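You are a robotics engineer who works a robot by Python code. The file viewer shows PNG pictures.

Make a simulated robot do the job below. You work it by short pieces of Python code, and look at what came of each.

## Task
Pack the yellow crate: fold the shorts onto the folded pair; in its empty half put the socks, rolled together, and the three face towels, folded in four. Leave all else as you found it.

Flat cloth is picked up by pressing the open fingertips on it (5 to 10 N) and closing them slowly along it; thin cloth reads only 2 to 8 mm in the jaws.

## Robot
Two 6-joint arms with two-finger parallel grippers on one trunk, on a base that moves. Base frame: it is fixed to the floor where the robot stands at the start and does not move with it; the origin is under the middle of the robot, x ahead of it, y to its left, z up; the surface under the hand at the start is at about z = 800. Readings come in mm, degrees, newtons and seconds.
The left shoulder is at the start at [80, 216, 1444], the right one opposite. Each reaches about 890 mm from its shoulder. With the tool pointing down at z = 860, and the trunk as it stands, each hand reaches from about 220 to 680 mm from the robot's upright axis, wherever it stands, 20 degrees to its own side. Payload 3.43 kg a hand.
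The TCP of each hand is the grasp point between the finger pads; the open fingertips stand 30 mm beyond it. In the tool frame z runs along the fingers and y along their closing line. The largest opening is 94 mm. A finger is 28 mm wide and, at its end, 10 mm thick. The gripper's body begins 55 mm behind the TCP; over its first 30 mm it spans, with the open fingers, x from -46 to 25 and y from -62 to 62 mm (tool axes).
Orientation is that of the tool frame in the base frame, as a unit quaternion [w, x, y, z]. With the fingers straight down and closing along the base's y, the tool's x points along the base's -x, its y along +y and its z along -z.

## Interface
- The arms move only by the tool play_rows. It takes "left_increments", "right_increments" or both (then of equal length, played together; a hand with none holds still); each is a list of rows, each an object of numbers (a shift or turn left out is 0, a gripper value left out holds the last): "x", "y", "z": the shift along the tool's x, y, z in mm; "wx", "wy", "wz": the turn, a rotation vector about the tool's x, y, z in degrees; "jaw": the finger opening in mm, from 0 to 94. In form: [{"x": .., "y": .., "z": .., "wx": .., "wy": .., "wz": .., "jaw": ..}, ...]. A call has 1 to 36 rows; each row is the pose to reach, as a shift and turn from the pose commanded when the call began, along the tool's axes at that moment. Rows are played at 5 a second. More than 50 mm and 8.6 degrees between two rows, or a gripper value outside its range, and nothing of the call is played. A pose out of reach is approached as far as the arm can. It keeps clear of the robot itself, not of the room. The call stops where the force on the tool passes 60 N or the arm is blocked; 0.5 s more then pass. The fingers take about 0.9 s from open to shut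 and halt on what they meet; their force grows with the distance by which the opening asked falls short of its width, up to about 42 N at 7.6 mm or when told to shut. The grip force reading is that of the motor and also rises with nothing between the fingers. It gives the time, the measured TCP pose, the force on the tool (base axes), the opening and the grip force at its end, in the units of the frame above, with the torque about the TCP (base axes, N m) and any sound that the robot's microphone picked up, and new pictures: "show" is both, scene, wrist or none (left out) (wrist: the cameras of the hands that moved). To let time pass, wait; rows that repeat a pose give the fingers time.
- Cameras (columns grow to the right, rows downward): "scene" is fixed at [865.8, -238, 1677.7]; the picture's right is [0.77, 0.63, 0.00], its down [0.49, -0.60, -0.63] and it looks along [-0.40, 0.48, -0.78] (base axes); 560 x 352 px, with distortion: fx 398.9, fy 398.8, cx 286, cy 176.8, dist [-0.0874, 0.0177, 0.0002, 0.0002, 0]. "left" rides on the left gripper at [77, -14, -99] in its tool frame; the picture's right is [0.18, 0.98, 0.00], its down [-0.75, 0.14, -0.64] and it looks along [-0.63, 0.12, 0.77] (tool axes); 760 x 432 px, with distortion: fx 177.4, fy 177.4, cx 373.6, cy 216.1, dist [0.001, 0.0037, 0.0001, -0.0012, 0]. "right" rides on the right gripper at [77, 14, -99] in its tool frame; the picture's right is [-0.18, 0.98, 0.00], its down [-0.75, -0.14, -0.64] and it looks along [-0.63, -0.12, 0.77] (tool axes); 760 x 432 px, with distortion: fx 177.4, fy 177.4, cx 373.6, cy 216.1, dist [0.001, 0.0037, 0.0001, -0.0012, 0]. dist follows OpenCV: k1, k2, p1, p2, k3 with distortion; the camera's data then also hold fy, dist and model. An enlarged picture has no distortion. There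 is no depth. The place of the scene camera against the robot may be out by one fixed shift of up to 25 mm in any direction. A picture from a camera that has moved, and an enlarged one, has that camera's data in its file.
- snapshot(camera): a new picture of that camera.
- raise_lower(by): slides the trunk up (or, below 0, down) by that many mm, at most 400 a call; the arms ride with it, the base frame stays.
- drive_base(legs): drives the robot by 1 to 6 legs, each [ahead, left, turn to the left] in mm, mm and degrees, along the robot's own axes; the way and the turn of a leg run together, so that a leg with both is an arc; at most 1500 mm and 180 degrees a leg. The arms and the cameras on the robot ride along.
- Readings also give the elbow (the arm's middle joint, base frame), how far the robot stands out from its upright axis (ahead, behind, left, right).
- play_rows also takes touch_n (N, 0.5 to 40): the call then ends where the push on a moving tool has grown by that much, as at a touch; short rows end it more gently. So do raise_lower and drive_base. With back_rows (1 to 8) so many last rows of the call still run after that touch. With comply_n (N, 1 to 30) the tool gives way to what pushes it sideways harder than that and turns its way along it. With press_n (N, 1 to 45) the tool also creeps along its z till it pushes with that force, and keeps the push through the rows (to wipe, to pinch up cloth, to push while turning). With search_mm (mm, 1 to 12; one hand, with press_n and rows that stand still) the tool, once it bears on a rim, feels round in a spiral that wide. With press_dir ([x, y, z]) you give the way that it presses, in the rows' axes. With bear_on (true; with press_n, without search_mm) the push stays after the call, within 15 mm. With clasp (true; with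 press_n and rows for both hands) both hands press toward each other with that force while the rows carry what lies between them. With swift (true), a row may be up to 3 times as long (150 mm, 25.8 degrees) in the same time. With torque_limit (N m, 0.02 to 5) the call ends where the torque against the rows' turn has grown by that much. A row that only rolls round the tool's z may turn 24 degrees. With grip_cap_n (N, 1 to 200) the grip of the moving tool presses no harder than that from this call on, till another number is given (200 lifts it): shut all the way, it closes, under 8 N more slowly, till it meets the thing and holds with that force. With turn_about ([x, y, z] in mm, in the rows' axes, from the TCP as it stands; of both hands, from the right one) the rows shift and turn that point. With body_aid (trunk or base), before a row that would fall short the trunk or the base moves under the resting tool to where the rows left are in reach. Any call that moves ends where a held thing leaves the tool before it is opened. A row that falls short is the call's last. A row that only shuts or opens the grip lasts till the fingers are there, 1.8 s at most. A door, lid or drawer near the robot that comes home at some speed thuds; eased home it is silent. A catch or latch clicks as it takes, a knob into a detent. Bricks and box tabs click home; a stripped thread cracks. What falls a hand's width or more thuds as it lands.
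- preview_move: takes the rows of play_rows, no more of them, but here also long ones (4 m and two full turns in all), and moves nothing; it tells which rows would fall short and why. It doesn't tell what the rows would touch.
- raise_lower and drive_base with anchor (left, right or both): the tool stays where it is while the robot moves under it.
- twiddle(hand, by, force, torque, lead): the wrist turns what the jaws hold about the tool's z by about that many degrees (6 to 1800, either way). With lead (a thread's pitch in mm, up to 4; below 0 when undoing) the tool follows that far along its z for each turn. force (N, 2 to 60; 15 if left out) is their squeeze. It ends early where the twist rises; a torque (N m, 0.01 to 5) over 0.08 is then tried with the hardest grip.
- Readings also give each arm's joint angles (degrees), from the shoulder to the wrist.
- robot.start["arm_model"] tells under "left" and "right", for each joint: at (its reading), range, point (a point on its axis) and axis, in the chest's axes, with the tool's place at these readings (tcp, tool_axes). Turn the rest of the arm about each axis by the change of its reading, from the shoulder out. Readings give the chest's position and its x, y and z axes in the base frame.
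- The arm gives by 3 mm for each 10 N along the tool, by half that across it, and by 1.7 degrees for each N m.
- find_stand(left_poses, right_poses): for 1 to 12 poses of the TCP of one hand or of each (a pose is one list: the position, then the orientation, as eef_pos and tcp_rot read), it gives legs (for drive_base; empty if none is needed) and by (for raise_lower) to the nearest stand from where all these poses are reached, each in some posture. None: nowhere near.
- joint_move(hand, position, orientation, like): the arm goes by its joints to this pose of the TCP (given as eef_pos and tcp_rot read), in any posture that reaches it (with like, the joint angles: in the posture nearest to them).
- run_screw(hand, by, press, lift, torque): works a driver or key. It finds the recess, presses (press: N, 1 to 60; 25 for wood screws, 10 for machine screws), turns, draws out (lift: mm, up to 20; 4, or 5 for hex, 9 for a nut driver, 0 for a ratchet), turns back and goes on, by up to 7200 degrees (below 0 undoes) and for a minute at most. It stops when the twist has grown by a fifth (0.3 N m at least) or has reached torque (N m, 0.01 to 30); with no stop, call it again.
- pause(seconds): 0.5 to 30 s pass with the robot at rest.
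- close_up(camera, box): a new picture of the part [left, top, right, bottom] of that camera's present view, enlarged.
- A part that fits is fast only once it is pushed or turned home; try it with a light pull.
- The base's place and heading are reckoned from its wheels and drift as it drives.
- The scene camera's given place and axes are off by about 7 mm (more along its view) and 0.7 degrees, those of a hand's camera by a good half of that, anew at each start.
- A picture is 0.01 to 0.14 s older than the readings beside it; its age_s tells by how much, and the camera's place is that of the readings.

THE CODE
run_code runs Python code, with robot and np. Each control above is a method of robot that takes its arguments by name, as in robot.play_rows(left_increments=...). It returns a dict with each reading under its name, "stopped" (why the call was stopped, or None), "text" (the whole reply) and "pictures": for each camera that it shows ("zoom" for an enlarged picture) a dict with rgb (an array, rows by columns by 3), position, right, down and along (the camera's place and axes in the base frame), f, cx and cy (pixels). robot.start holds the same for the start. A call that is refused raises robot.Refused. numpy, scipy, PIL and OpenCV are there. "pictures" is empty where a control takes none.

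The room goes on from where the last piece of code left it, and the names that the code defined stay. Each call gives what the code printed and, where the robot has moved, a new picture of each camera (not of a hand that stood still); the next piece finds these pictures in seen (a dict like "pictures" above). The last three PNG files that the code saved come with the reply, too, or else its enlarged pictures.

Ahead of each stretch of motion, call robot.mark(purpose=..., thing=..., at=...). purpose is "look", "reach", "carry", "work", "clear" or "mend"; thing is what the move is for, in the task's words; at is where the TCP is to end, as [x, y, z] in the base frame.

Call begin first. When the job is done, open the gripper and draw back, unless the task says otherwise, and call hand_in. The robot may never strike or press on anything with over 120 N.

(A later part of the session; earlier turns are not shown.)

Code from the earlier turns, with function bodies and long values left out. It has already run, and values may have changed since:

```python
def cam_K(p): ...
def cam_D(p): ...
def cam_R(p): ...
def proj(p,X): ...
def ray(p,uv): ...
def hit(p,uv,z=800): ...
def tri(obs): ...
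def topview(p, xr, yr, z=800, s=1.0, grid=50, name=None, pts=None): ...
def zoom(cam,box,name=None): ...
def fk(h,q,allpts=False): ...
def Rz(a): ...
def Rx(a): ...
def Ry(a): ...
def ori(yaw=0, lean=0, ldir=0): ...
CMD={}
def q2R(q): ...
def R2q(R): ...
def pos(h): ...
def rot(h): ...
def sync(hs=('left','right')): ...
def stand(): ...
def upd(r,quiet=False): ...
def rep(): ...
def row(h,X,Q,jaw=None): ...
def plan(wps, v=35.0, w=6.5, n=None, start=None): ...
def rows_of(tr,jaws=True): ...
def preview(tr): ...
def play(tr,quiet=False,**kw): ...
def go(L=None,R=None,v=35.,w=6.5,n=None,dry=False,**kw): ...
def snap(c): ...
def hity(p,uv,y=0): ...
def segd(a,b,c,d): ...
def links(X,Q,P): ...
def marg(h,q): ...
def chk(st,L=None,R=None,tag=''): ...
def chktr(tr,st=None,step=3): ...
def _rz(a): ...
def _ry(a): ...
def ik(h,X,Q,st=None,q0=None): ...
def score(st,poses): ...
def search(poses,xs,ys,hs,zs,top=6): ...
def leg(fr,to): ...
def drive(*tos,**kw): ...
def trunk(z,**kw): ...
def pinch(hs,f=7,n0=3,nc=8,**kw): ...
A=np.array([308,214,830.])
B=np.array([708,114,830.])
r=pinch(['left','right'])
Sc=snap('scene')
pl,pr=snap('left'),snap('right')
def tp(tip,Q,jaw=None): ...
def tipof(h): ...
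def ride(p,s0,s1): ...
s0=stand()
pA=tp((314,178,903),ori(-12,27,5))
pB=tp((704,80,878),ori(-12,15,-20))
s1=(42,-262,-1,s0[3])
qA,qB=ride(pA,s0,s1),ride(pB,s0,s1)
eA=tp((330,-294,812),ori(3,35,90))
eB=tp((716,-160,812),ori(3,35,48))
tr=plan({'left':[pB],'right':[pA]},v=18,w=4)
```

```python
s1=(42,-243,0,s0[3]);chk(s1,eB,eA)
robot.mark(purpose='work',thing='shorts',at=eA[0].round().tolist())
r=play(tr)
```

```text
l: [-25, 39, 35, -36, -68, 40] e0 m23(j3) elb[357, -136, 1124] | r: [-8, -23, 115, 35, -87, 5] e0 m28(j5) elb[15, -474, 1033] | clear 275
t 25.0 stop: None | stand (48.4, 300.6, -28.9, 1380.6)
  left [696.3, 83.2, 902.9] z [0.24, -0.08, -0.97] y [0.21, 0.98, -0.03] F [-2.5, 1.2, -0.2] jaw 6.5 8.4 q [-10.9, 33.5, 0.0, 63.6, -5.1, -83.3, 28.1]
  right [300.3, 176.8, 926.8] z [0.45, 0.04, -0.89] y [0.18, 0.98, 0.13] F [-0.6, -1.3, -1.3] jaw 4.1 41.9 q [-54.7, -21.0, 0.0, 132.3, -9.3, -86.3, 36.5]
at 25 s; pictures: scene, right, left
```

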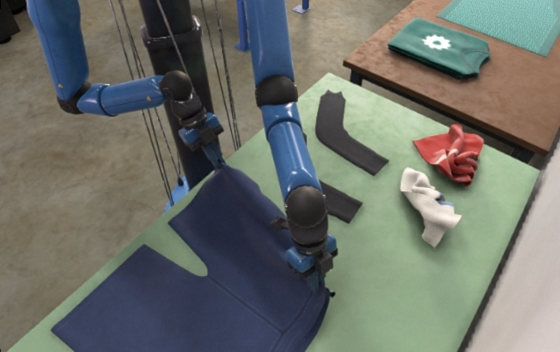

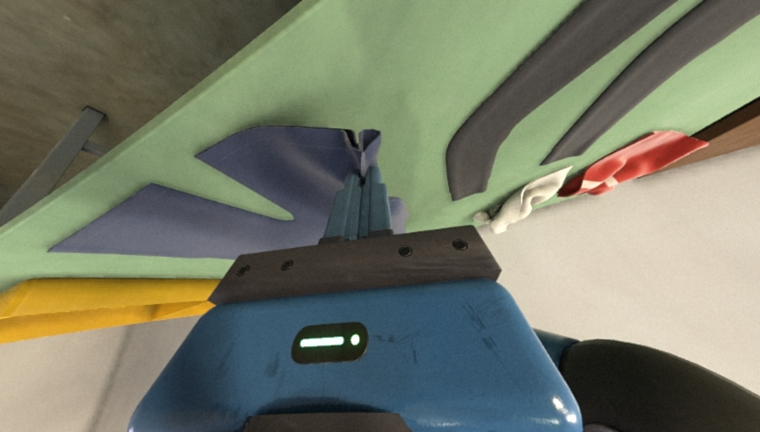

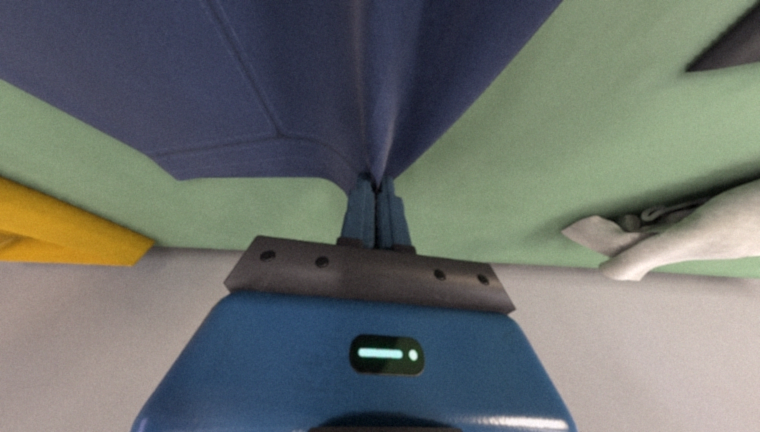

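```python
r=robot.play_rows(left_increments=[{'jaw':0.},{'jaw':0.}]);upd(r)
r=drive(s1[:3])
print(tipof('left'),tipof('right'))
```

```text
t 25.7 stop: None | stand (48.4, 300.6, -28.9, 1380.6)
  left [696.3, 83.2, 903.1] z [0.24, -0.08, -0.97] y [0.21, 0.98, -0.03] F [-2.6, 1.2, -0.2] jaw 6.5 7.3 q [-10.9, 33.6, 0.0, 63.5, -5.1, -83.3, 28.1]
  right [300.4, 176.6, 926.3] z [0.45, 0.04, -0.89] y [0.18, 0.98, 0.13] F [-0.8, -1.1, -0.2] jaw 4.1 42.1 q [-54.6, -20.9, 0.0, 132.2, -9.2, -86.2, 36.3]
t 29.0 stop: None | stand (32.7, -243.0, -1.3, 1380.6)
  left [710.2, -139.5, 903.1] z [0.25, 0.04, -0.97] y [-0.27, 0.96, -0.04] F [-3.1, -0.2, -0.7] jaw 6.5 7.7 q [-10.9, 33.6, 0.0, 63.5, -5.1, -83.3, 28.0]
  right [316.0, -240.4, 926.4] z [0.38, 0.24, -0.89] y [-0.29, 0.95, 0.13] F [-1.1, -0.8, -0.1] jaw 4.1 42.3 q [-54.7, -20.9, 0.0, 132.2, -9.3, -86.3, 36.5]
[ 717.7 -138.4  874.1] [ 327.4 -233.3  899.6]
at 29 s; pictures: scene, right, left
```

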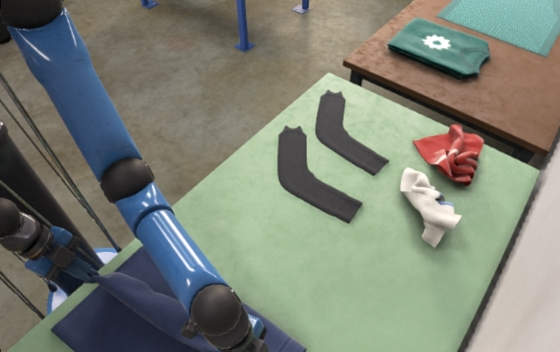

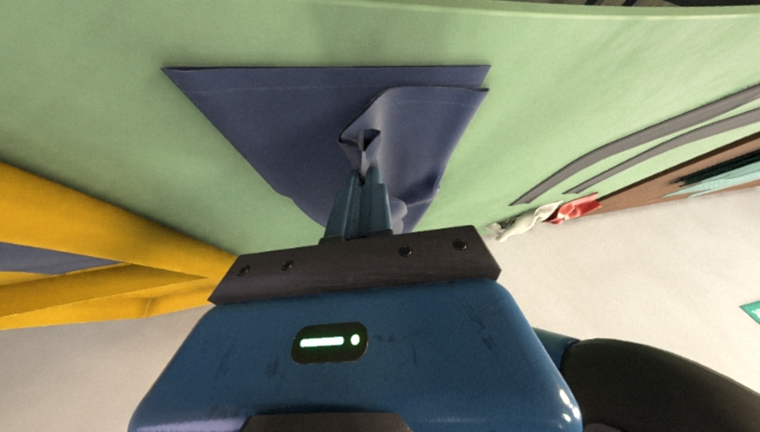

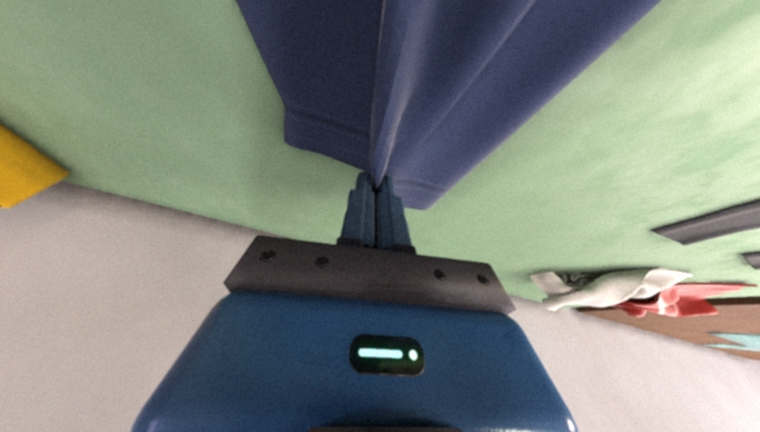

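```python
Sc=snap('scene');pl,pr=snap('left'),snap('right')
topview(Sc,(200,800),(-420,100),z=803,s=1.4,name='a.png');topview(pl,(550,850),(-350,100),z=803,s=2,name='b.png');topview(pr,(200,650),(-450,100),z=803,s=1.7,name='c.png');
```

```text
at 29 s; pictures: a.png, b.png, c.png
```

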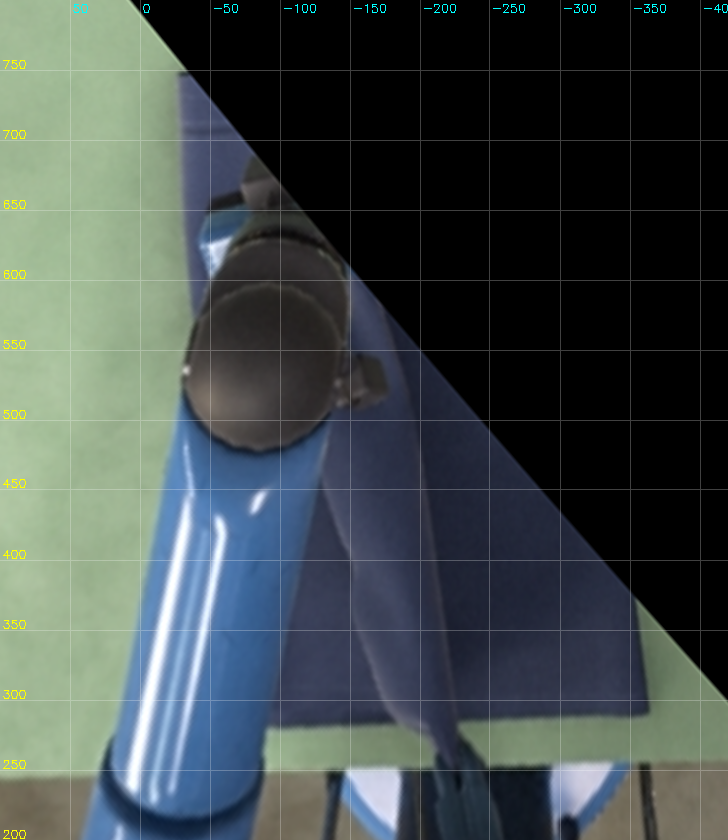

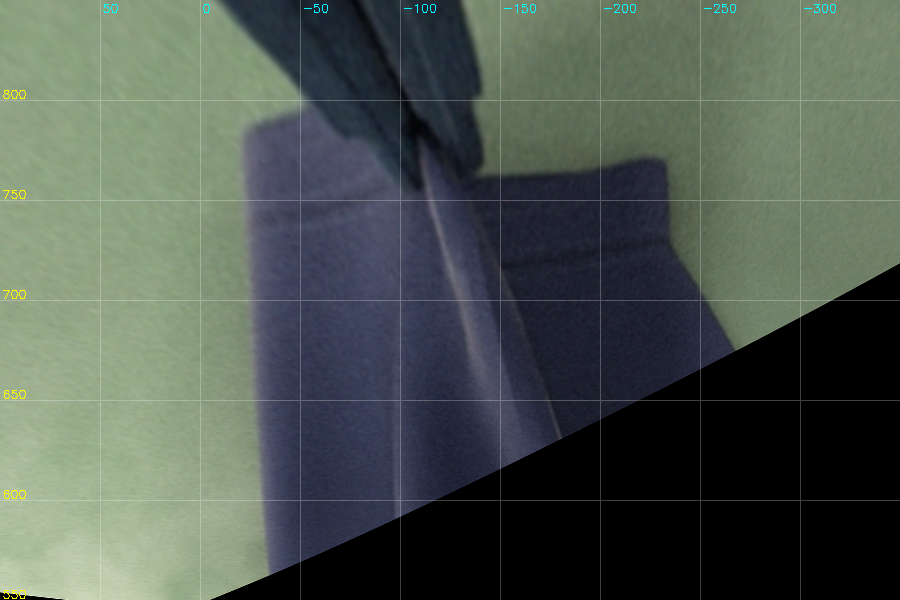

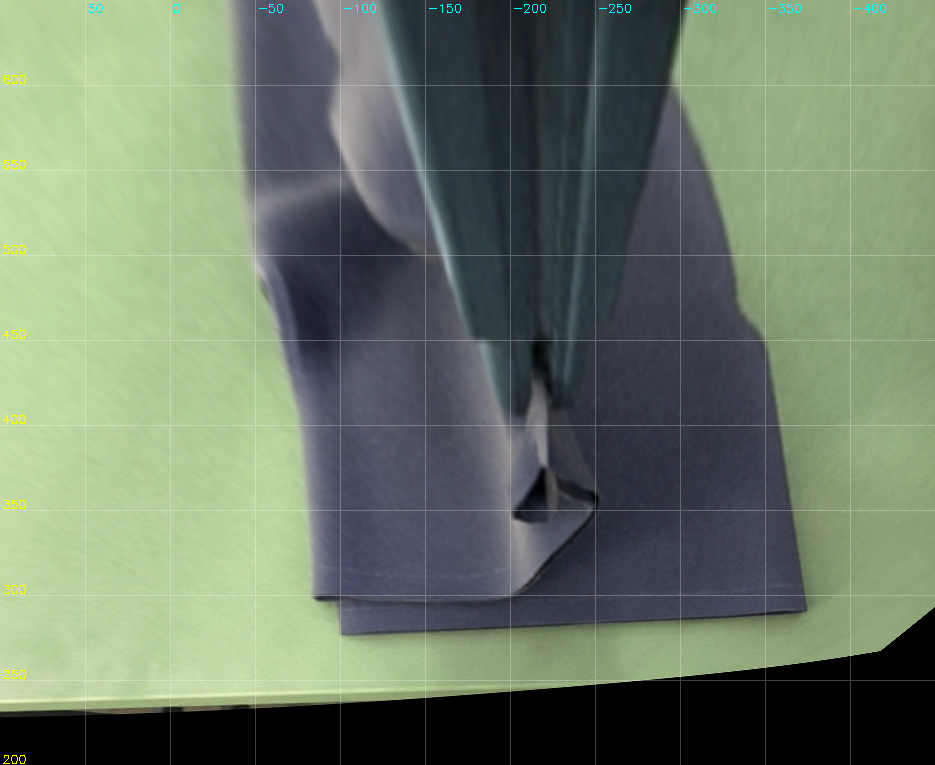

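```python
def rows_of(tr,jaws=True):
    return {h+'_increments':[row(h,X,Q,j) for X,Q,j in L] for h,L in tr.items()}
eA=tp((331,-312,816),ori(3,35,90));eB=tp((717,-170,816),ori(3,33,52))
mA=tp((330,-288,862),ori(8,32,65));mB=tp((717,-160,850),ori(8,25,40))
tr=plan({'left':[mB,eB],'right':[mA,eA]},v=18,w=4.5);chktr(tr,step=1)
r=play(tr)
```

```text
N 10 margin(deg,joint,row) {'left': (np.float64(9.8), 3, 9), 'right': (np.float64(14.2), 3, 1)} err {'left': 0, 'right': 0} clear (220, 0) elbow z 1029 q end {'left': [-24.0, 47.0, 0.0, 22.0, -36.0, -65.0, 42.0], 'right': [-5.0, -21.0, 0.0, 114.0, 35.0, -90.0, 2.0]}
t 31.5 stop: None | stand (34.6, -243.7, -1.1, 1380.6)
  left [706.4, -185.0, 841.5] z [0.34, 0.43, -0.84] y [-0.13, 0.9, 0.41] F [-3.9, -0.1, 0.1] jaw 6.5 7.4 q [-23.7, 44.5, 0.0, 27.2, -35.3, -67.6, 40.6]
  right [331.4, -330.9, 840.4] z [-0.0, 0.58, -0.82] y [-0.06, 0.82, 0.58] F [1.9, 0.9, 1.2] jaw 4.1 42.7 q [-5.0, -21.3, 0.0, 114.1, 35.1, -90.3, 1.4]
at 31 s; pictures: scene, right, left
```

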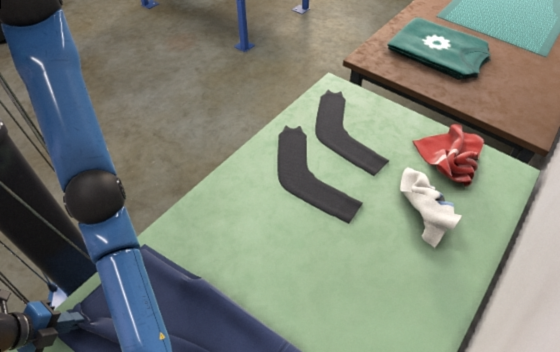

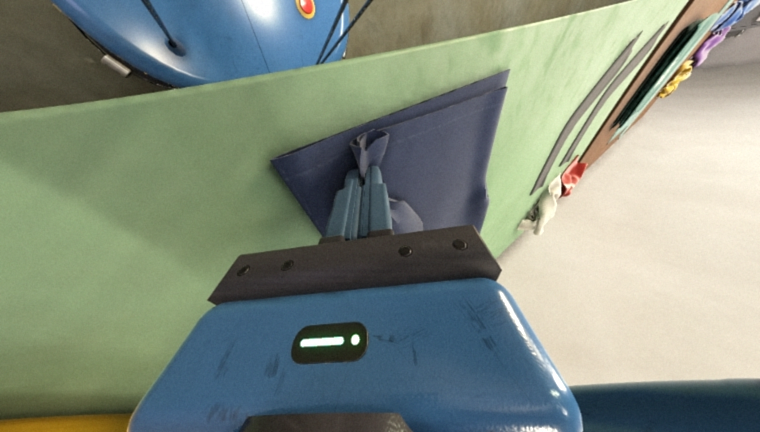

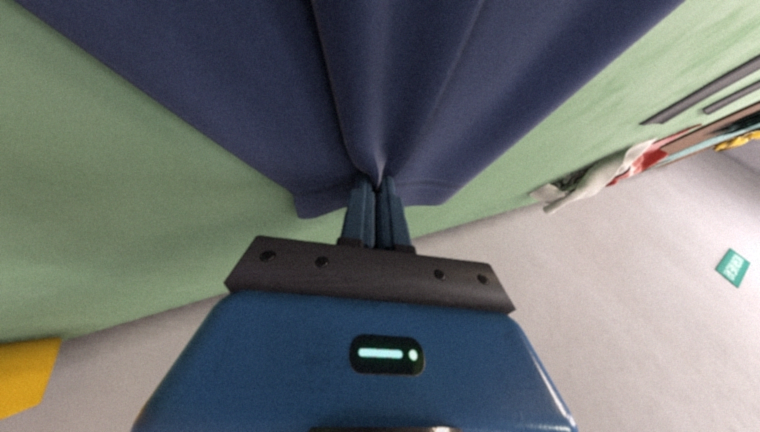

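```python
robot.mark(purpose='clear',thing='shorts',at=[340,-400,900])
a,b=CMD['right'][0].copy(),CMD['left'][0].copy()
go(L=[(b+[0,-6,4],None,30)],R=[(a+[0,-6,4],None,30)],n=4,quiet=True)
tr=plan({'left':[(b+[0,-55,8],None,30),(b+[-40,-70,90],ori(0,22,30),50)],'right':[(a+[0,-55,8],None,30),(a+[25,-70,80],ori(0,20,50),50)]},v=22);chktr(tr)
r=play(tr)
Sc=snap('scene');pl,pr=snap('left'),snap('right')
topview(pl,(400,850),(-400,100),z=806,s=1.7,name='b.png');topview(pr,(200,800),(-450,100),z=806,s=1.5,name='c.png');
```

```text
N 8 margin(deg,joint,row) {'left': (np.float64(0.5), 3, 3), 'right': (np.float64(12.7), 3, 7)} err {'left': np.float64(2.4), 'right': 0} clear (262, 7) elbow z 1030 q end {'left': [-27.0, 33.0, 0.0, 68.0, -19.0, -89.0, 27.0], 'right': [-3.0, -23.0, 0.0, 134.0, 15.0, -97.0, 6.0]}
off by left [ 38.8  44.9 -84.6]
off by right [-25.4  31.  -74.8]
t 34.2 stop: None | stand (34.5, -243.8, -1.1, 1380.6)
  left [705.7, -208.0, 846.6] z [0.34, 0.43, -0.84] y [-0.13, 0.9, 0.41] F [-0.9, -0.1, 0.3] jaw 29.6 0.0 q [-25.8, 50.3, 0.0, 16.6, -36.4, -64.8, 45.4]
  right [330.6, -368.2, 845.8] z [0.0, 0.58, -0.82] y [-0.05, 0.82, 0.58] F [-0.3, 0.4, -0.8] jaw 29.6 0.0 q [4.7, -21.6, 0.0, 115.2, 35.4, -96.2, -5.7]
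at 34 s; pictures: scene, right, left, b.png, c.png
```

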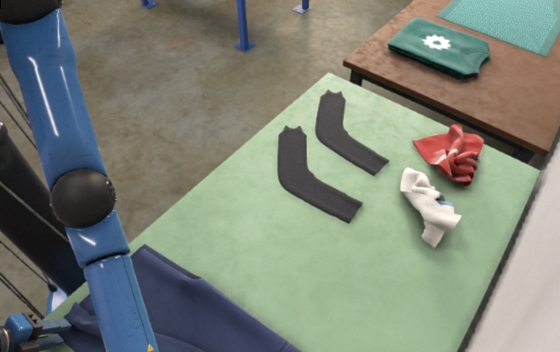

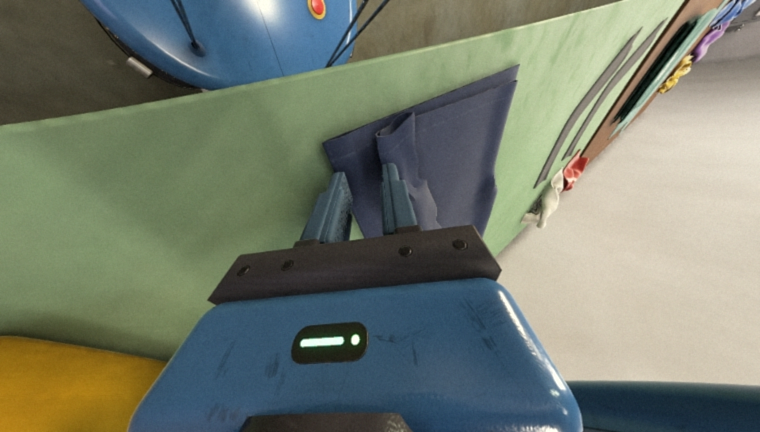

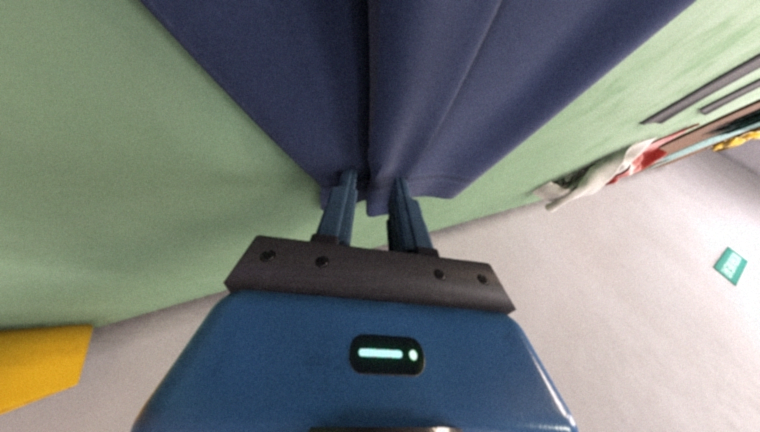

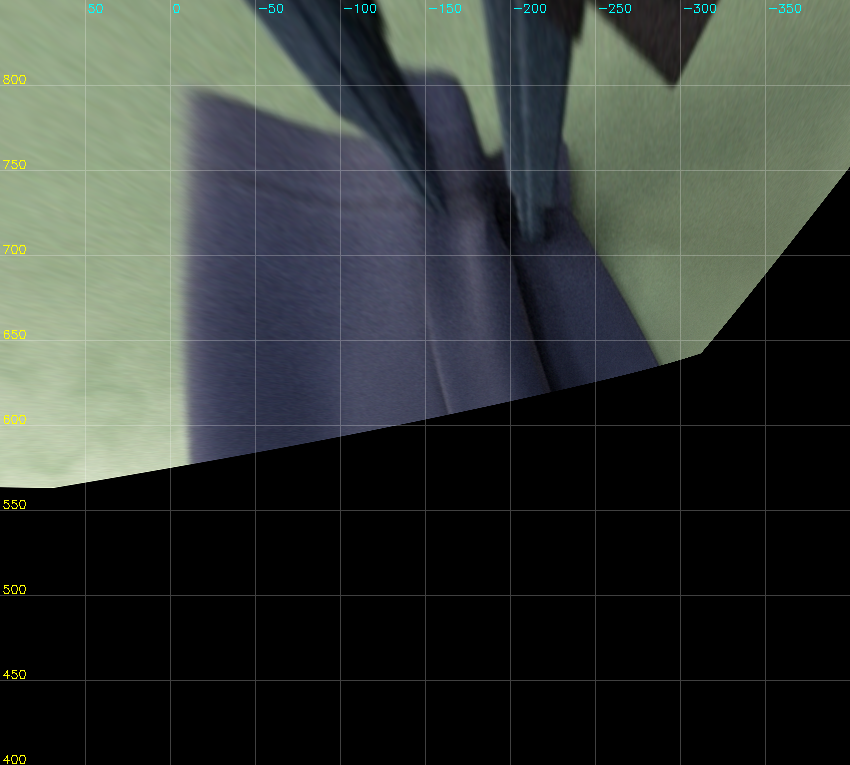

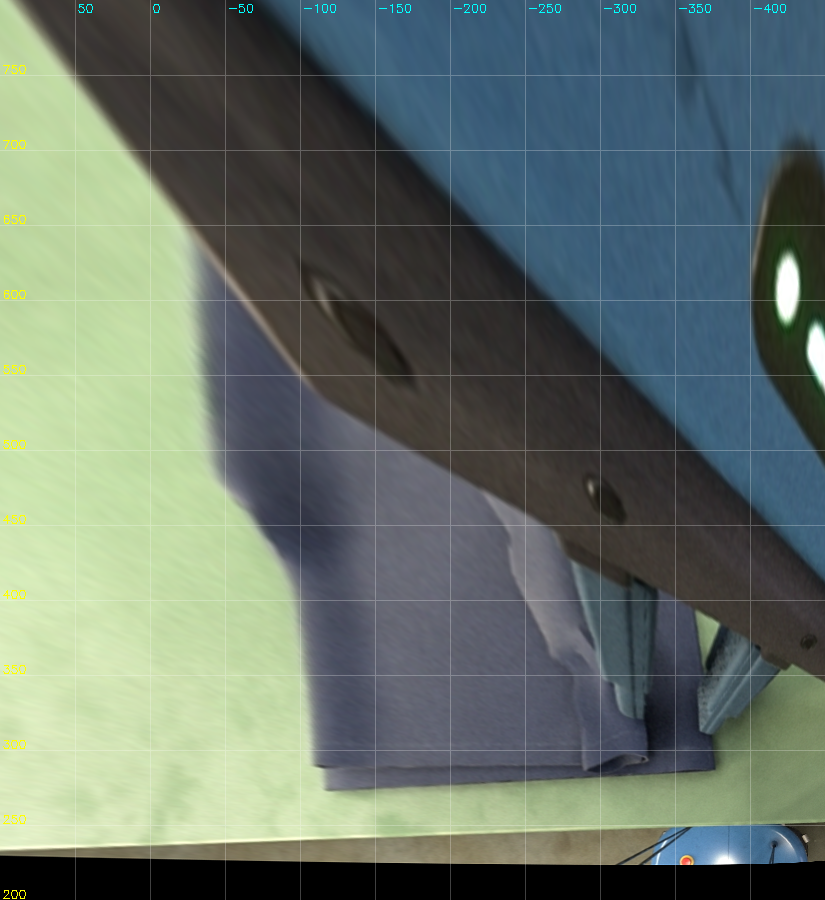

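```python
def chktr(tr,st=None,step=1,quiet=False):
    st=st or stand();N=len(next(iter(tr.values())));hs=('left','right');wm={h:(99,0,0) for h in tr};wc=(1e9,0);ez=1e9;qe={};worst=99;dq=0;qp={}
    for i in range(N):
        o={}
        for h in hs:
            X,Q=(tr[h][i][:2] if h in tr else CMD[h][:2])
            q,e,P=ik(h,X,Q,st);o[h]=links(X,Q,P);ez=min(ez,P[3][2])
            if h in tr:
                m=marg(h,q);mm=m[0]-e;qe[h]=q.round(0).astype(int).tolist()
                if h in qp: dq=max(dq,np.abs(q-qp[h]).max())
                qp[h]=q
                if mm<wm[h][0]: wm[h]=(round(float(mm),1),m[1],i)
                worst=min(worst,mm)
        c=min(segd(*a,*b) for a in o['left'] for b in o['right'])
        if c<wc[0]: wc=(round(c),i)
    if not quiet: print('N',N,'margin(deg,joint,row)',wm,'clear',wc,'elbow z',round(ez),'max dq',round(dq),'q end',qe)
    return worst,wc[0]
def go(L=None,R=None,v=35.,w=6.5,n=None,dry=False,minm=1.5,minc=125,**kw):
    wps={}
    if L: wps['left']=L
    if R: wps['right']=R
    tr=plan(wps,v,w,n);m,c=chktr(tr,quiet=kw.get('quiet',False))
    if dry: return tr
    if m<minm or c<minc: chktr(tr);raise Exception('not played: margin %.1f clear %.0f'%(m,c))
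    return play(tr,**kw)
a,b=CMD['right'][0].copy(),CMD['left'][0].copy()
robot.mark(purpose='clear',thing='shorts',at=[420,-340,925])
r=go(L=[(b+[-5,-6,30],None,30),((640,-110,935),ori(0,10,10),44)],R=[(a+[0,-10,30],None,30),((420,-340,925),ori(0,8,10),44)],v=30)
Sc=snap('scene');pl,pr=snap('left'),snap('right')
topview(pl,(400,850),(-400,100),z=806,s=1.7,name='b.png');topview(pr,(250,700),(-450,100),z=806,s=1.7,name='c.png');
```

```text
N 8 margin(deg,joint,row) {'left': (12.3, 3, 0), 'right': (5.8, 5, 7)} clear (261, 7) elbow z 1016 max dq 14 q end {'left': [-9, 24, 0, 85, -3, -100, 9], 'right': [-23, -5, 0, 122, -2, -109, 22]}
t 36.2 stop: None | stand (34.5, -243.7, -1.1, 1380.6)
  left [640.8, -108.9, 935.0] z [0.17, 0.03, -0.98] y [-0.0, 1.0, 0.03] F [-2.0, 0.3, -0.4] jaw 43.9 0.1 q [-8.3, 23.9, 0.0, 85.9, -3.2, -100.3, 8.6]
  right [420.8, -339.7, 924.1] z [0.13, 0.02, -0.99] y [-0.0, 1.0, 0.02] F [-0.7, 0.0, 0.4] jaw 42.5 0.1 q [-24.2, -4.7, 0.0, 121.7, -1.9, -109.4, 22.2]
at 36 s; pictures: scene, right, left, b.png, c.png
```

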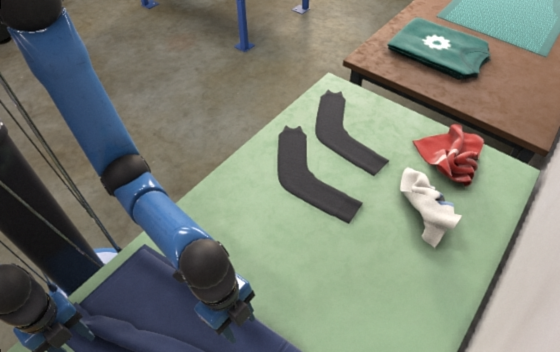

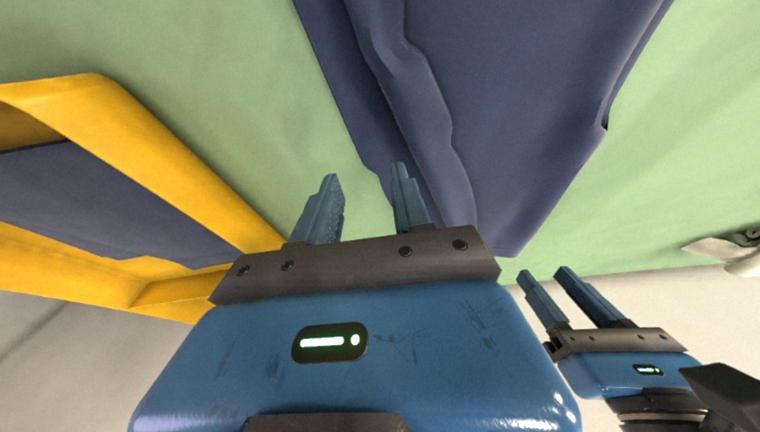

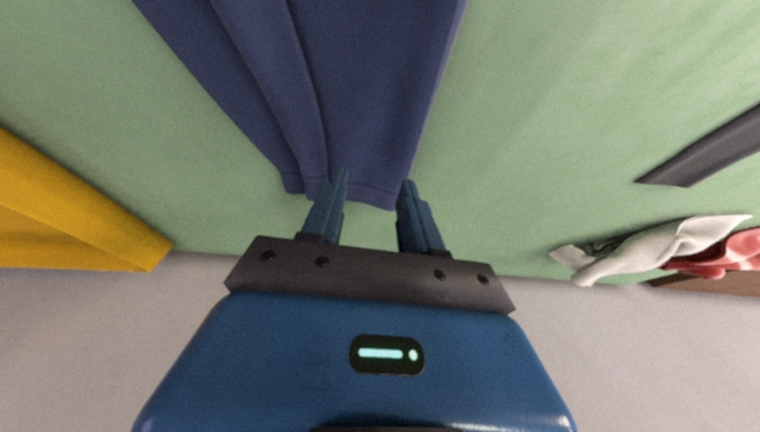

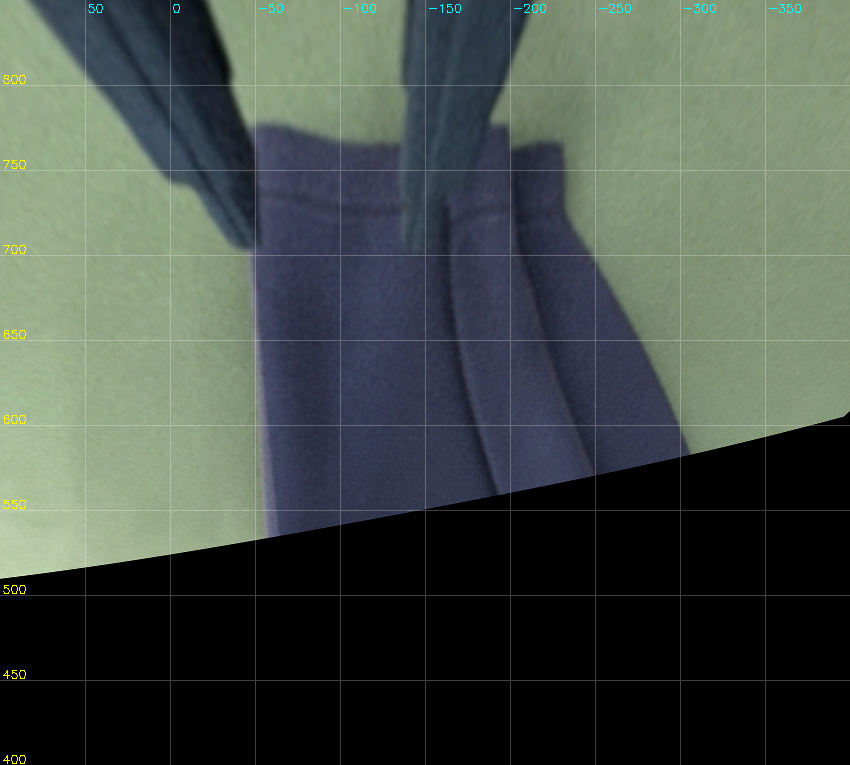

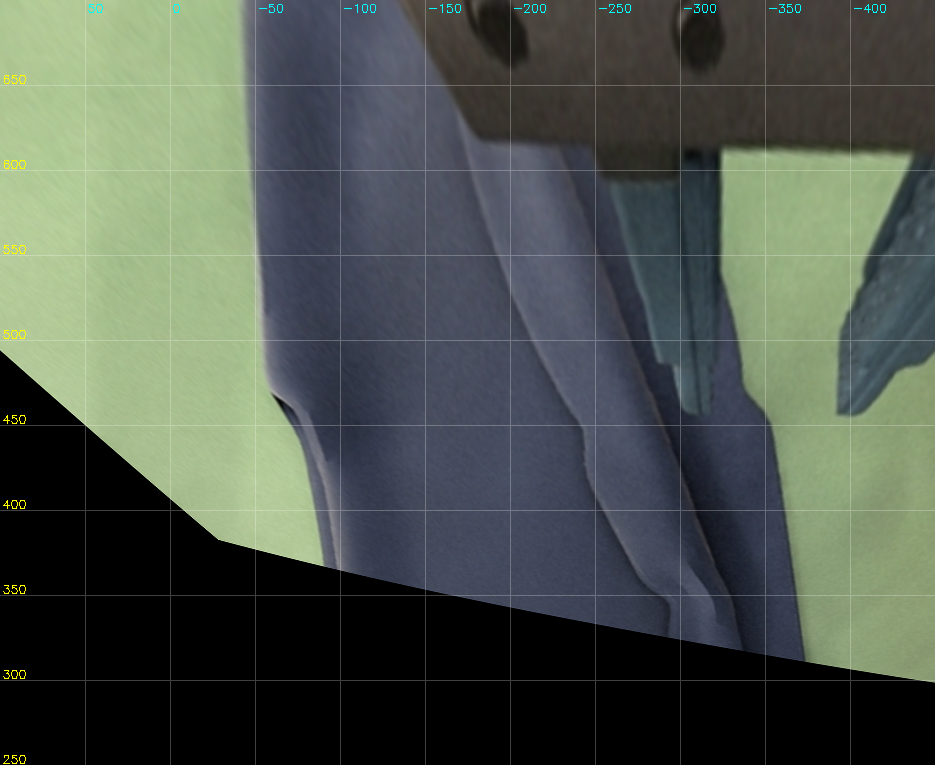

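```python
n=np.array([0.316,-0.949,0]);Q=ori(18,20,-72)
a0=np.array([394,-226,811.]);b0=np.array([615,-146,811.])
robot.mark(purpose='mend',thing='shorts',at=(a0+n*130).round().tolist())
r=go(L=[tp(b0-n*10+[0,0,35],Q,0),tp(b0,Q)],R=[tp(a0-n*10+[0,0,35],Q,0),tp(a0,Q)],v=30)
r=go(L=[tp(b0+n*70,Q)],R=[tp(a0+n*70,Q)],v=14)
```

```text
N 8 margin(deg,joint,row) {'left': (13.9, 5, 1), 'right': (0.5, 5, 3)} clear (95, 5) elbow z 1017 max dq 8 q end {'left': [-4, 19, 0, 74, 18, -85, 23], 'right': [-51, 8, 0, 90, -18, -108, 28]}
N 8 margin(deg,joint,row) {'left': (13.9, 5, 1), 'right': (0.5, 5, 3)} clear (95, 5) elbow z 1017 max dq 8 q end {'left': [-4, 19, 0, 74, 18, -85, 23], 'right': [-51, 8, 0, 90, -18, -108, 28]}
Traceback (most recent call last):
  File "code27", line 5, in <module>
    r=go(L=[tp(b0-n*10+[0,0,35],Q,0),tp(b0,Q)],R=[tp(a0-n*10+[0,0,35],Q,0),tp(a0,Q)],v=30)
  File "code26", line 25, in go
    if m<minm or c<minc: chktr(tr);raise Exception('not played: margin %.1f clear %.0f'%(m,c))
                                   ^^^^^^^^^^^^^^^^^^^^^^^^^^^^^^^^^^^^^^^^^^^^^^^^^^^^^^^^^^^
Exception: not played: margin 0.5 clear 95
at 36 s; pictures: none, as the robot has not moved
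```

```python
Qa=ori(18,12,0);Qb=ori(18,20,-65)
a0=np.array([385,-234,811.]);b0=np.array([622,-146,811.])
r=go(L=[tp(b0-n*10+[0,0,35],Qb,0),tp(b0,Qb)],R=[tp(a0-n*10+[0,0,35],Qa,0),tp(a0,Qa)],v=30)
r=go(L=[tp(b0+n*75,Qb)],R=[tp(a0+n*75,Qa)],v=14)
```

```text
N 8 margin(deg,joint,row) {'left': (14.6, 5, 0), 'right': (6.0, 5, 0)} clear (178, 4) elbow z 1016 max dq 7 q end {'left': [-4, 19, 0, 75, 17, -83, 23], 'right': [-46, -6, 0, 107, -8, -92, 26]}
t 38.3 stop: None | stand (34.6, -243.7, -1.1, 1380.6)
  left [618.3, -136.1, 839.2] z [0.14, -0.31, -0.94] y [-0.28, 0.9, -0.34] F [-1.8, -0.6, 0.7] jaw 0.0 30.3 q [-3.6, 18.7, 0.0, 74.9, 17.4, -83.7, 22.5]
  right [379.0, -233.5, 839.6] z [0.2, -0.0, -0.98] y [-0.3, 0.95, -0.06] F [-0.8, -1.1, -0.6] jaw 0.0 32.8 q [-46.8, -5.1, 0.0, 106.1, -8.4, -92.8, 26.5]
N 7 margin(deg,joint,row) {'left': (32.0, 5, 0), 'right': (22.7, 5, 0)} clear (186, 0) elbow z 1016 max dq 3 q end {'left': [-12, 25, 0, 65, 16, -78, 29], 'right': [-33, -10, 0, 111, -6, -91, 13]}
t 40.2 stop: None | stand (34.5, -243.7, -1.1, 1380.6)
  left [641.9, -207.4, 839.2] z [0.14, -0.31, -0.94] y [-0.28, 0.9, -0.34] F [-1.9, 1.6, -1.3] jaw 0.0 29.8 q [-11.5, 25.1, 0.0, 65.2, 16.0, -78.2, 29.1]
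  right [402.9, -305.0, 839.4] z [0.2, -0.0, -0.98] y [-0.3, 0.95, -0.06] F [-1.0, 0.8, -0.4] jaw 0.0 32.6 q [-33.7, -9.3, 0.0, 110.1, -6.3, -91.0, 13.8]
at 40 s; pictures: scene, right, left
```

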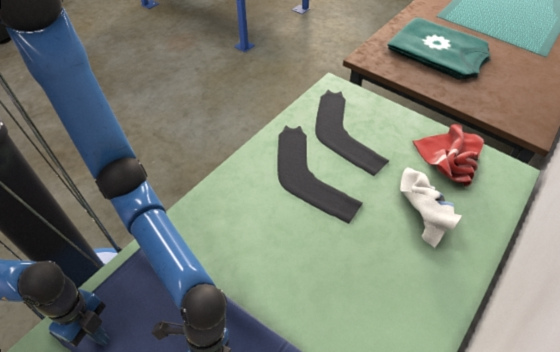

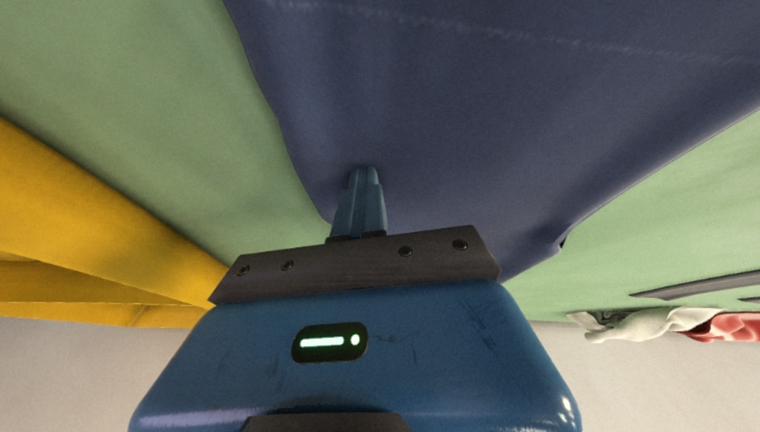

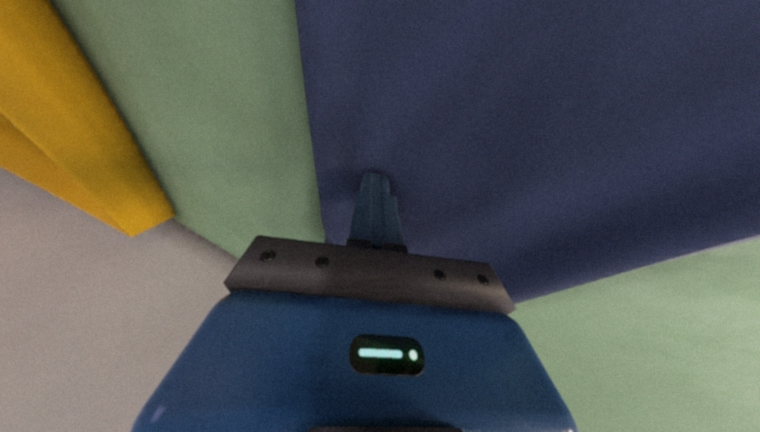

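```python
robot.mark(purpose='reach',thing='shorts',at=[520,-300,900])
r=go(L=[((630,-190,880),ori(0,12,-40),20),((520,-85,905),ori(-88),60)],R=[((420,-315,880),ori(35,8,0),20),((525,-305,905),ori(92),60)],w=7.5)
Sc=snap('scene');pl,pr=snap('left'),snap('right')
topview(pl,(250,800),(-420,50),z=808,s=1.6,name='b.png');topview(pr,(250,800),(-420,50),z=808,s=1.6,name='c.png');
```

```text
N 17 margin(deg,joint,row) {'left': (3.7, 5, 16), 'right': (5.8, 5, 14)} clear (202, 3) elbow z 1016 max dq 8 q end {'left': [-7, 9, 0, 102, 0, -111, -80], 'right': [-22, 15, 0, 94, 0, -109, -71]}
t 44.0 stop: None | stand (34.5, -243.7, -1.1, 1380.6)
  left [520.4, -83.6, 904.4] z [-0.0, -0.0, -1.0] y [1.0, 0.03, -0.0] F [-1.2, 0.8, -0.2] jaw 59.2 0.0 q [-5.8, 9.1, 0.0, 102.2, 0.3, -111.4, -80.9]
  right [525.8, -304.2, 904.4] z [-0.0, -0.0, -1.0] y [-1.0, -0.03, 0.0] F [-0.4, -0.2, -1.3] jaw 60.5 0.0 q [-22.3, 15.6, 0.0, 93.3, -0.1, -109.2, -70.8]
at 44 s; pictures: scene, right, left, b.png, c.png
```

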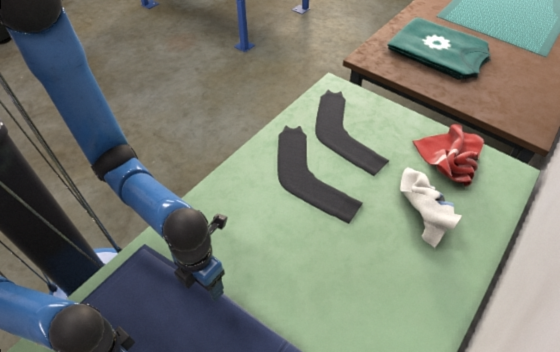

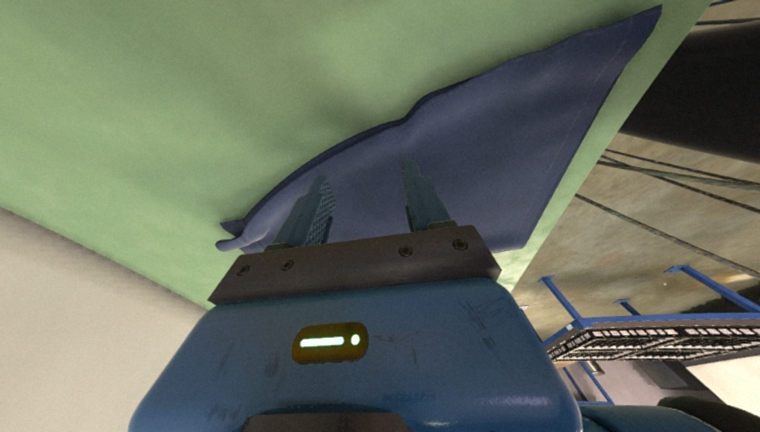

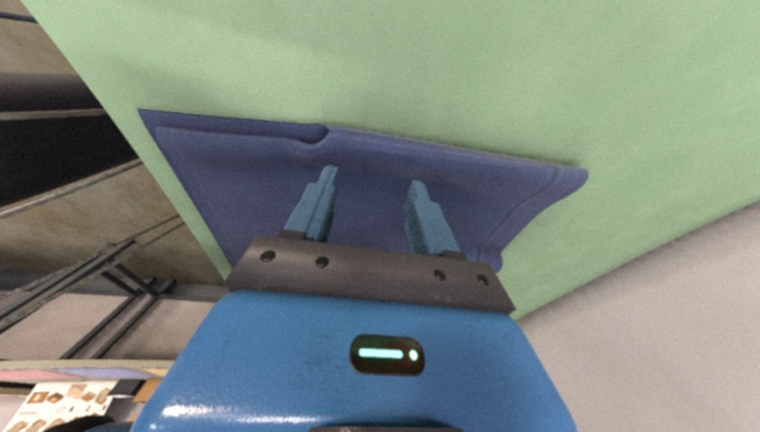

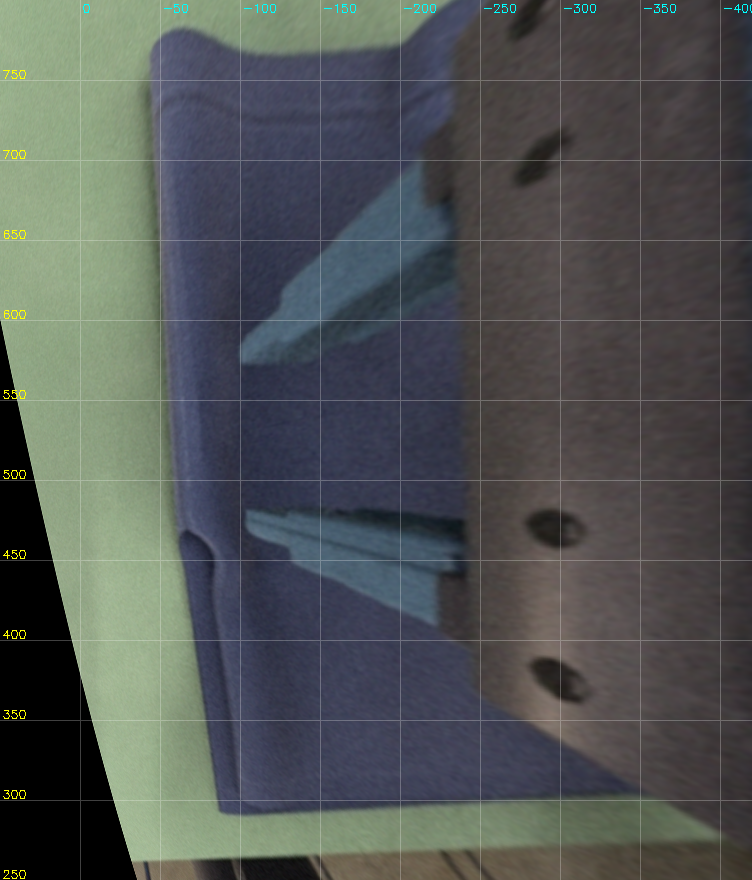

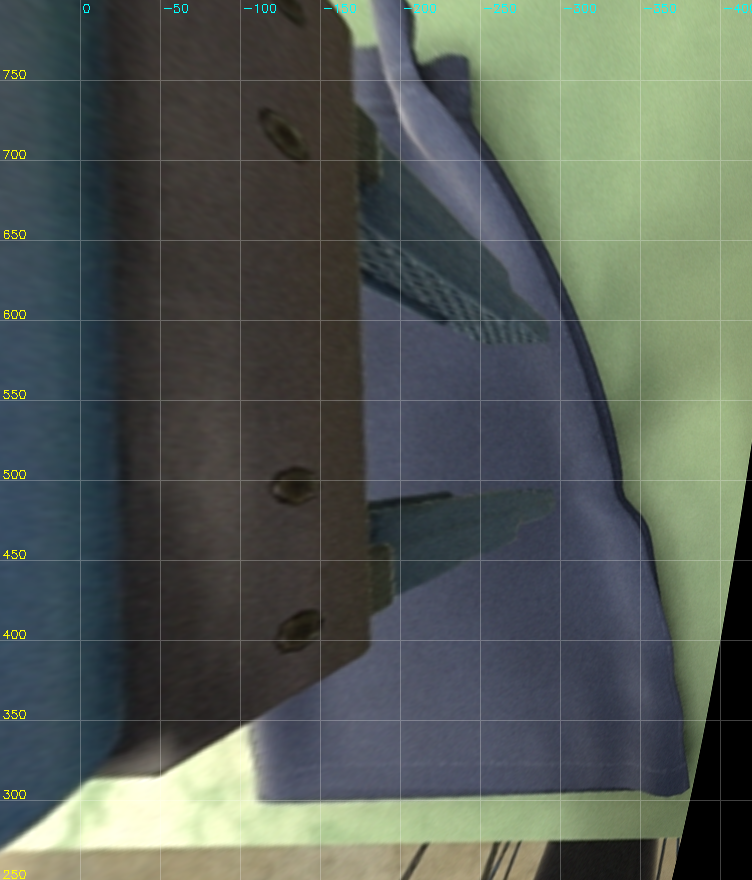

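```python
def pinch(hs,f=7,n0=2,step=8,jend=16,**kw):
    k={};nc=int(np.ceil(max(CMD[h][2]-jend for h in hs)/step))
    for h in hs:
        j0=CMD[h][2]
        k[h+'_increments']=[{} for _ in range(n0)]+[{'jaw':float(j)} for j in np.linspace(j0,jend,nc+1)[1:]]+[{'jaw':0.},{'jaw':0.}]
    r=robot.play_rows(press_n=f,**k,**kw);upd(r);sync(hs)
    for h in hs: CMD[h][2]=0.
    return r
robot.mark(purpose='reach',thing='shorts',at=[535,-292,836])
go(L=[((528,-94,840),None,68)],R=[((534,-292,840),None,68)],v=25)
r=pinch(['left','right'],f=9)
zoom('left',[280,110,480,260],'a.png');zoom('right',[270,110,470,260],'b.png');
```

```text
N 5 margin(deg,joint,row) {'left': (5.0, 5, 0), 'right': (7.2, 5, 0)} clear (198, 4) elbow z 1029 max dq 4 q end {'left': [-8, 9, 0, 90, 0, -99, -79], 'right': [-23, 16, 0, 81, 0, -97, -70]}
t 45.6 stop: None | stand (34.5, -243.7, -1.1, 1380.6)
  left [528.8, -93.3, 839.7] z [-0.01, -0.01, -1.0] y [1.0, 0.03, -0.01] F [-1.2, 1.8, 2.2] jaw 67.0 0.0 q [-7.0, 9.2, 0.0, 90.3, 0.3, -99.7, -79.7]
  right [534.0, -291.0, 839.3] z [-0.0, 0.0, -1.0] y [-1.0, -0.04, 0.0] F [-1.2, 0.3, 0.7] jaw 68.3 0.2 q [-23.4, 16.3, 0.0, 80.5, 0.1, -96.9, -69.9]
t 50.5 stop: stopped in row 9 (right hand): the held thing left the tool; the commanded pose is now the measured one | stand (34.5, -243.7, -1.1, 1380.4)
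  left [529.4, -93.9, 835.3] z [0.01, -0.0, -1.0] y [1.0, 0.03, 0.01] F [-1.9, -0.6, 3.3] jaw 15.0 2.8 q [-7.2, 9.0, 0.0, 89.8, 0.1, -98.4, -79.5]
  right [534.9, -290.9, 835.8] z [-0.01, 0.0, -1.0] y [-1.0, -0.04, 0.01] F [-1.7, 0.8, 4.0] jaw 15.0 4.2 q [-23.3, 16.7, 0.0, 79.4, 0.3, -96.3, -70.0]
at 51 s; pictures: scene, right, left, a.png, b.png
```

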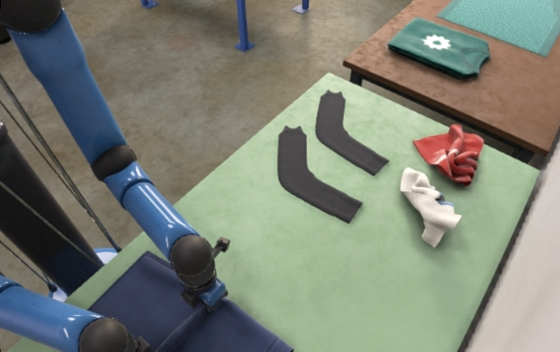

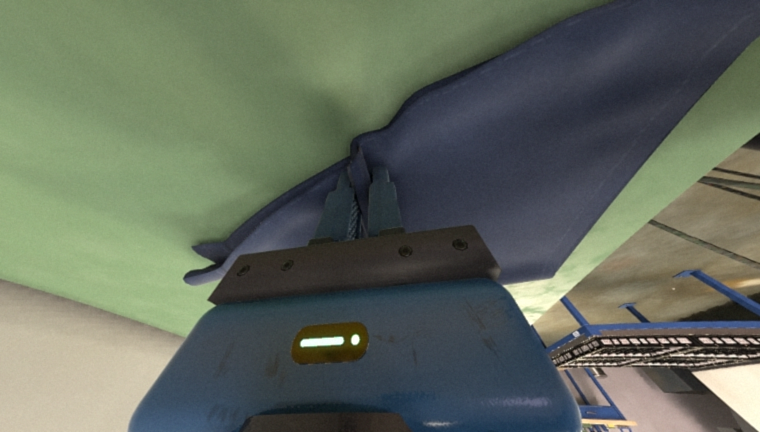

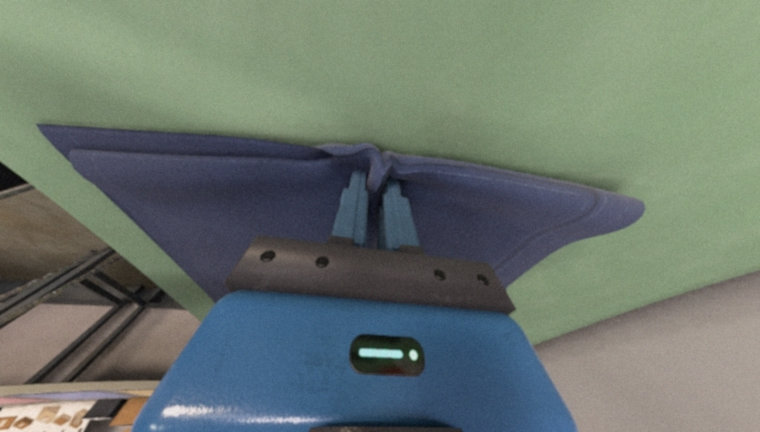

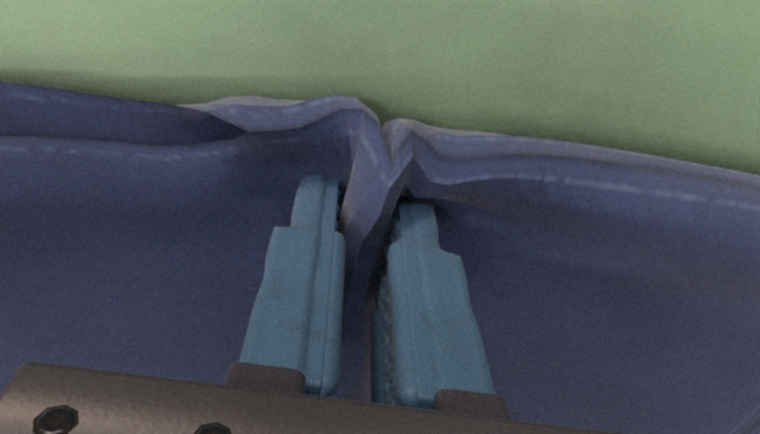

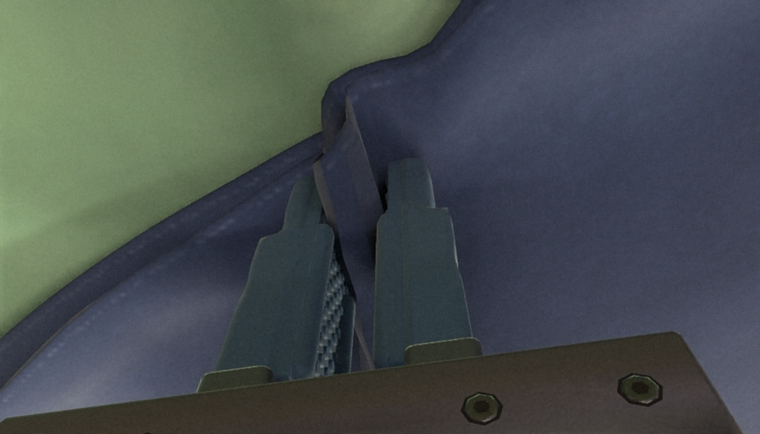

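```python
def shut(hs,**kw):
    r=robot.play_rows(**{h+'_increments':[{'jaw':0.},{'jaw':0.}] for h in hs},**kw);upd(r)
    for h in hs: CMD[h][2]=0.
    return r
r=shut(['left','right'])
s0=stand()
for z in (1380,1444,1500):
    for lean in (20,30):
        for tipz in (1085,):
            chk((s0[0],s0[1],s0[2],z),tp((545,-94,tipz),ori(-88,lean,0)),tp((550,-292,tipz),ori(92,lean,0)),f'{z} {lean}')
```

```text
t 56.0 stop: None | stand (34.5, -243.7, -1.1, 1380.6)
  left [529.5, -94.5, 835.6] z [0.01, -0.0, -1.0] y [1.0, 0.03, 0.01] F [-1.2, -2.0, 4.7] jaw 8.2 10.8 q [-7.3, 8.9, 0.0, 89.9, 0.1, -98.2, -79.4]
  right [535.2, -290.5, 836.1] z [-0.0, 0.01, -1.0] y [-1.0, -0.04, 0.0] F [-0.7, 2.9, 4.0] jaw 8.8 35.6 q [-23.2, 16.7, 0.0, 79.4, 0.5, -96.2, -70.1]
1380 20 l: [-9, 20, 129, -5, -129, -81] e0 m-14(j5) elb[274, -59, 1052] | r: [-26, 25, 120, -10, -126, -74] e0 m-11(j5) elb[278, -382, 1066] | clear 198
1380 30 l: [-11, 13, 135, -7, -119, -81] e0 m-4(j5) elb[235, -54, 1036] | r: [-29, 19, 126, -15, -117, -75] e0 m-2(j5) elb[245, -390, 1049] | clear 198
1444 20 l: [-9, 12, 126, -4, -118, -80] e0 m-3(j5) elb[227, -50, 1097] | r: [-26, 18, 117, -9, -116, -72] e0 m-1(j5) elb[241, -399, 1110] | clear 198
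1444 30 l: [-11, 5, 131, -6, -106, -80] e0 m9(j5) elb[185, -44, 1086] | r: [-29, 11, 122, -14, -106, -72] e0 m9(j5) elb[206, -411, 1096] | clear 198
1500 20 l: [-9, 6, 121, -4, -107, -79] e0 m8(j5) elb[193, -44, 1144] | r: [-26, 13, 112, -9, -106, -71] e0 m9(j5) elb[215, -412, 1155] | clear 198
1500 30 l: [-11, 0, 125, -6, -95, -78] e0 m20(j5) elb[152, -37, 1137] | r: [-29, 7, 117, -13, -96, -69] e0 m19(j5) elb[180, -424, 1144] | clear 198
at 56 s; pictures: scene, right, left
```

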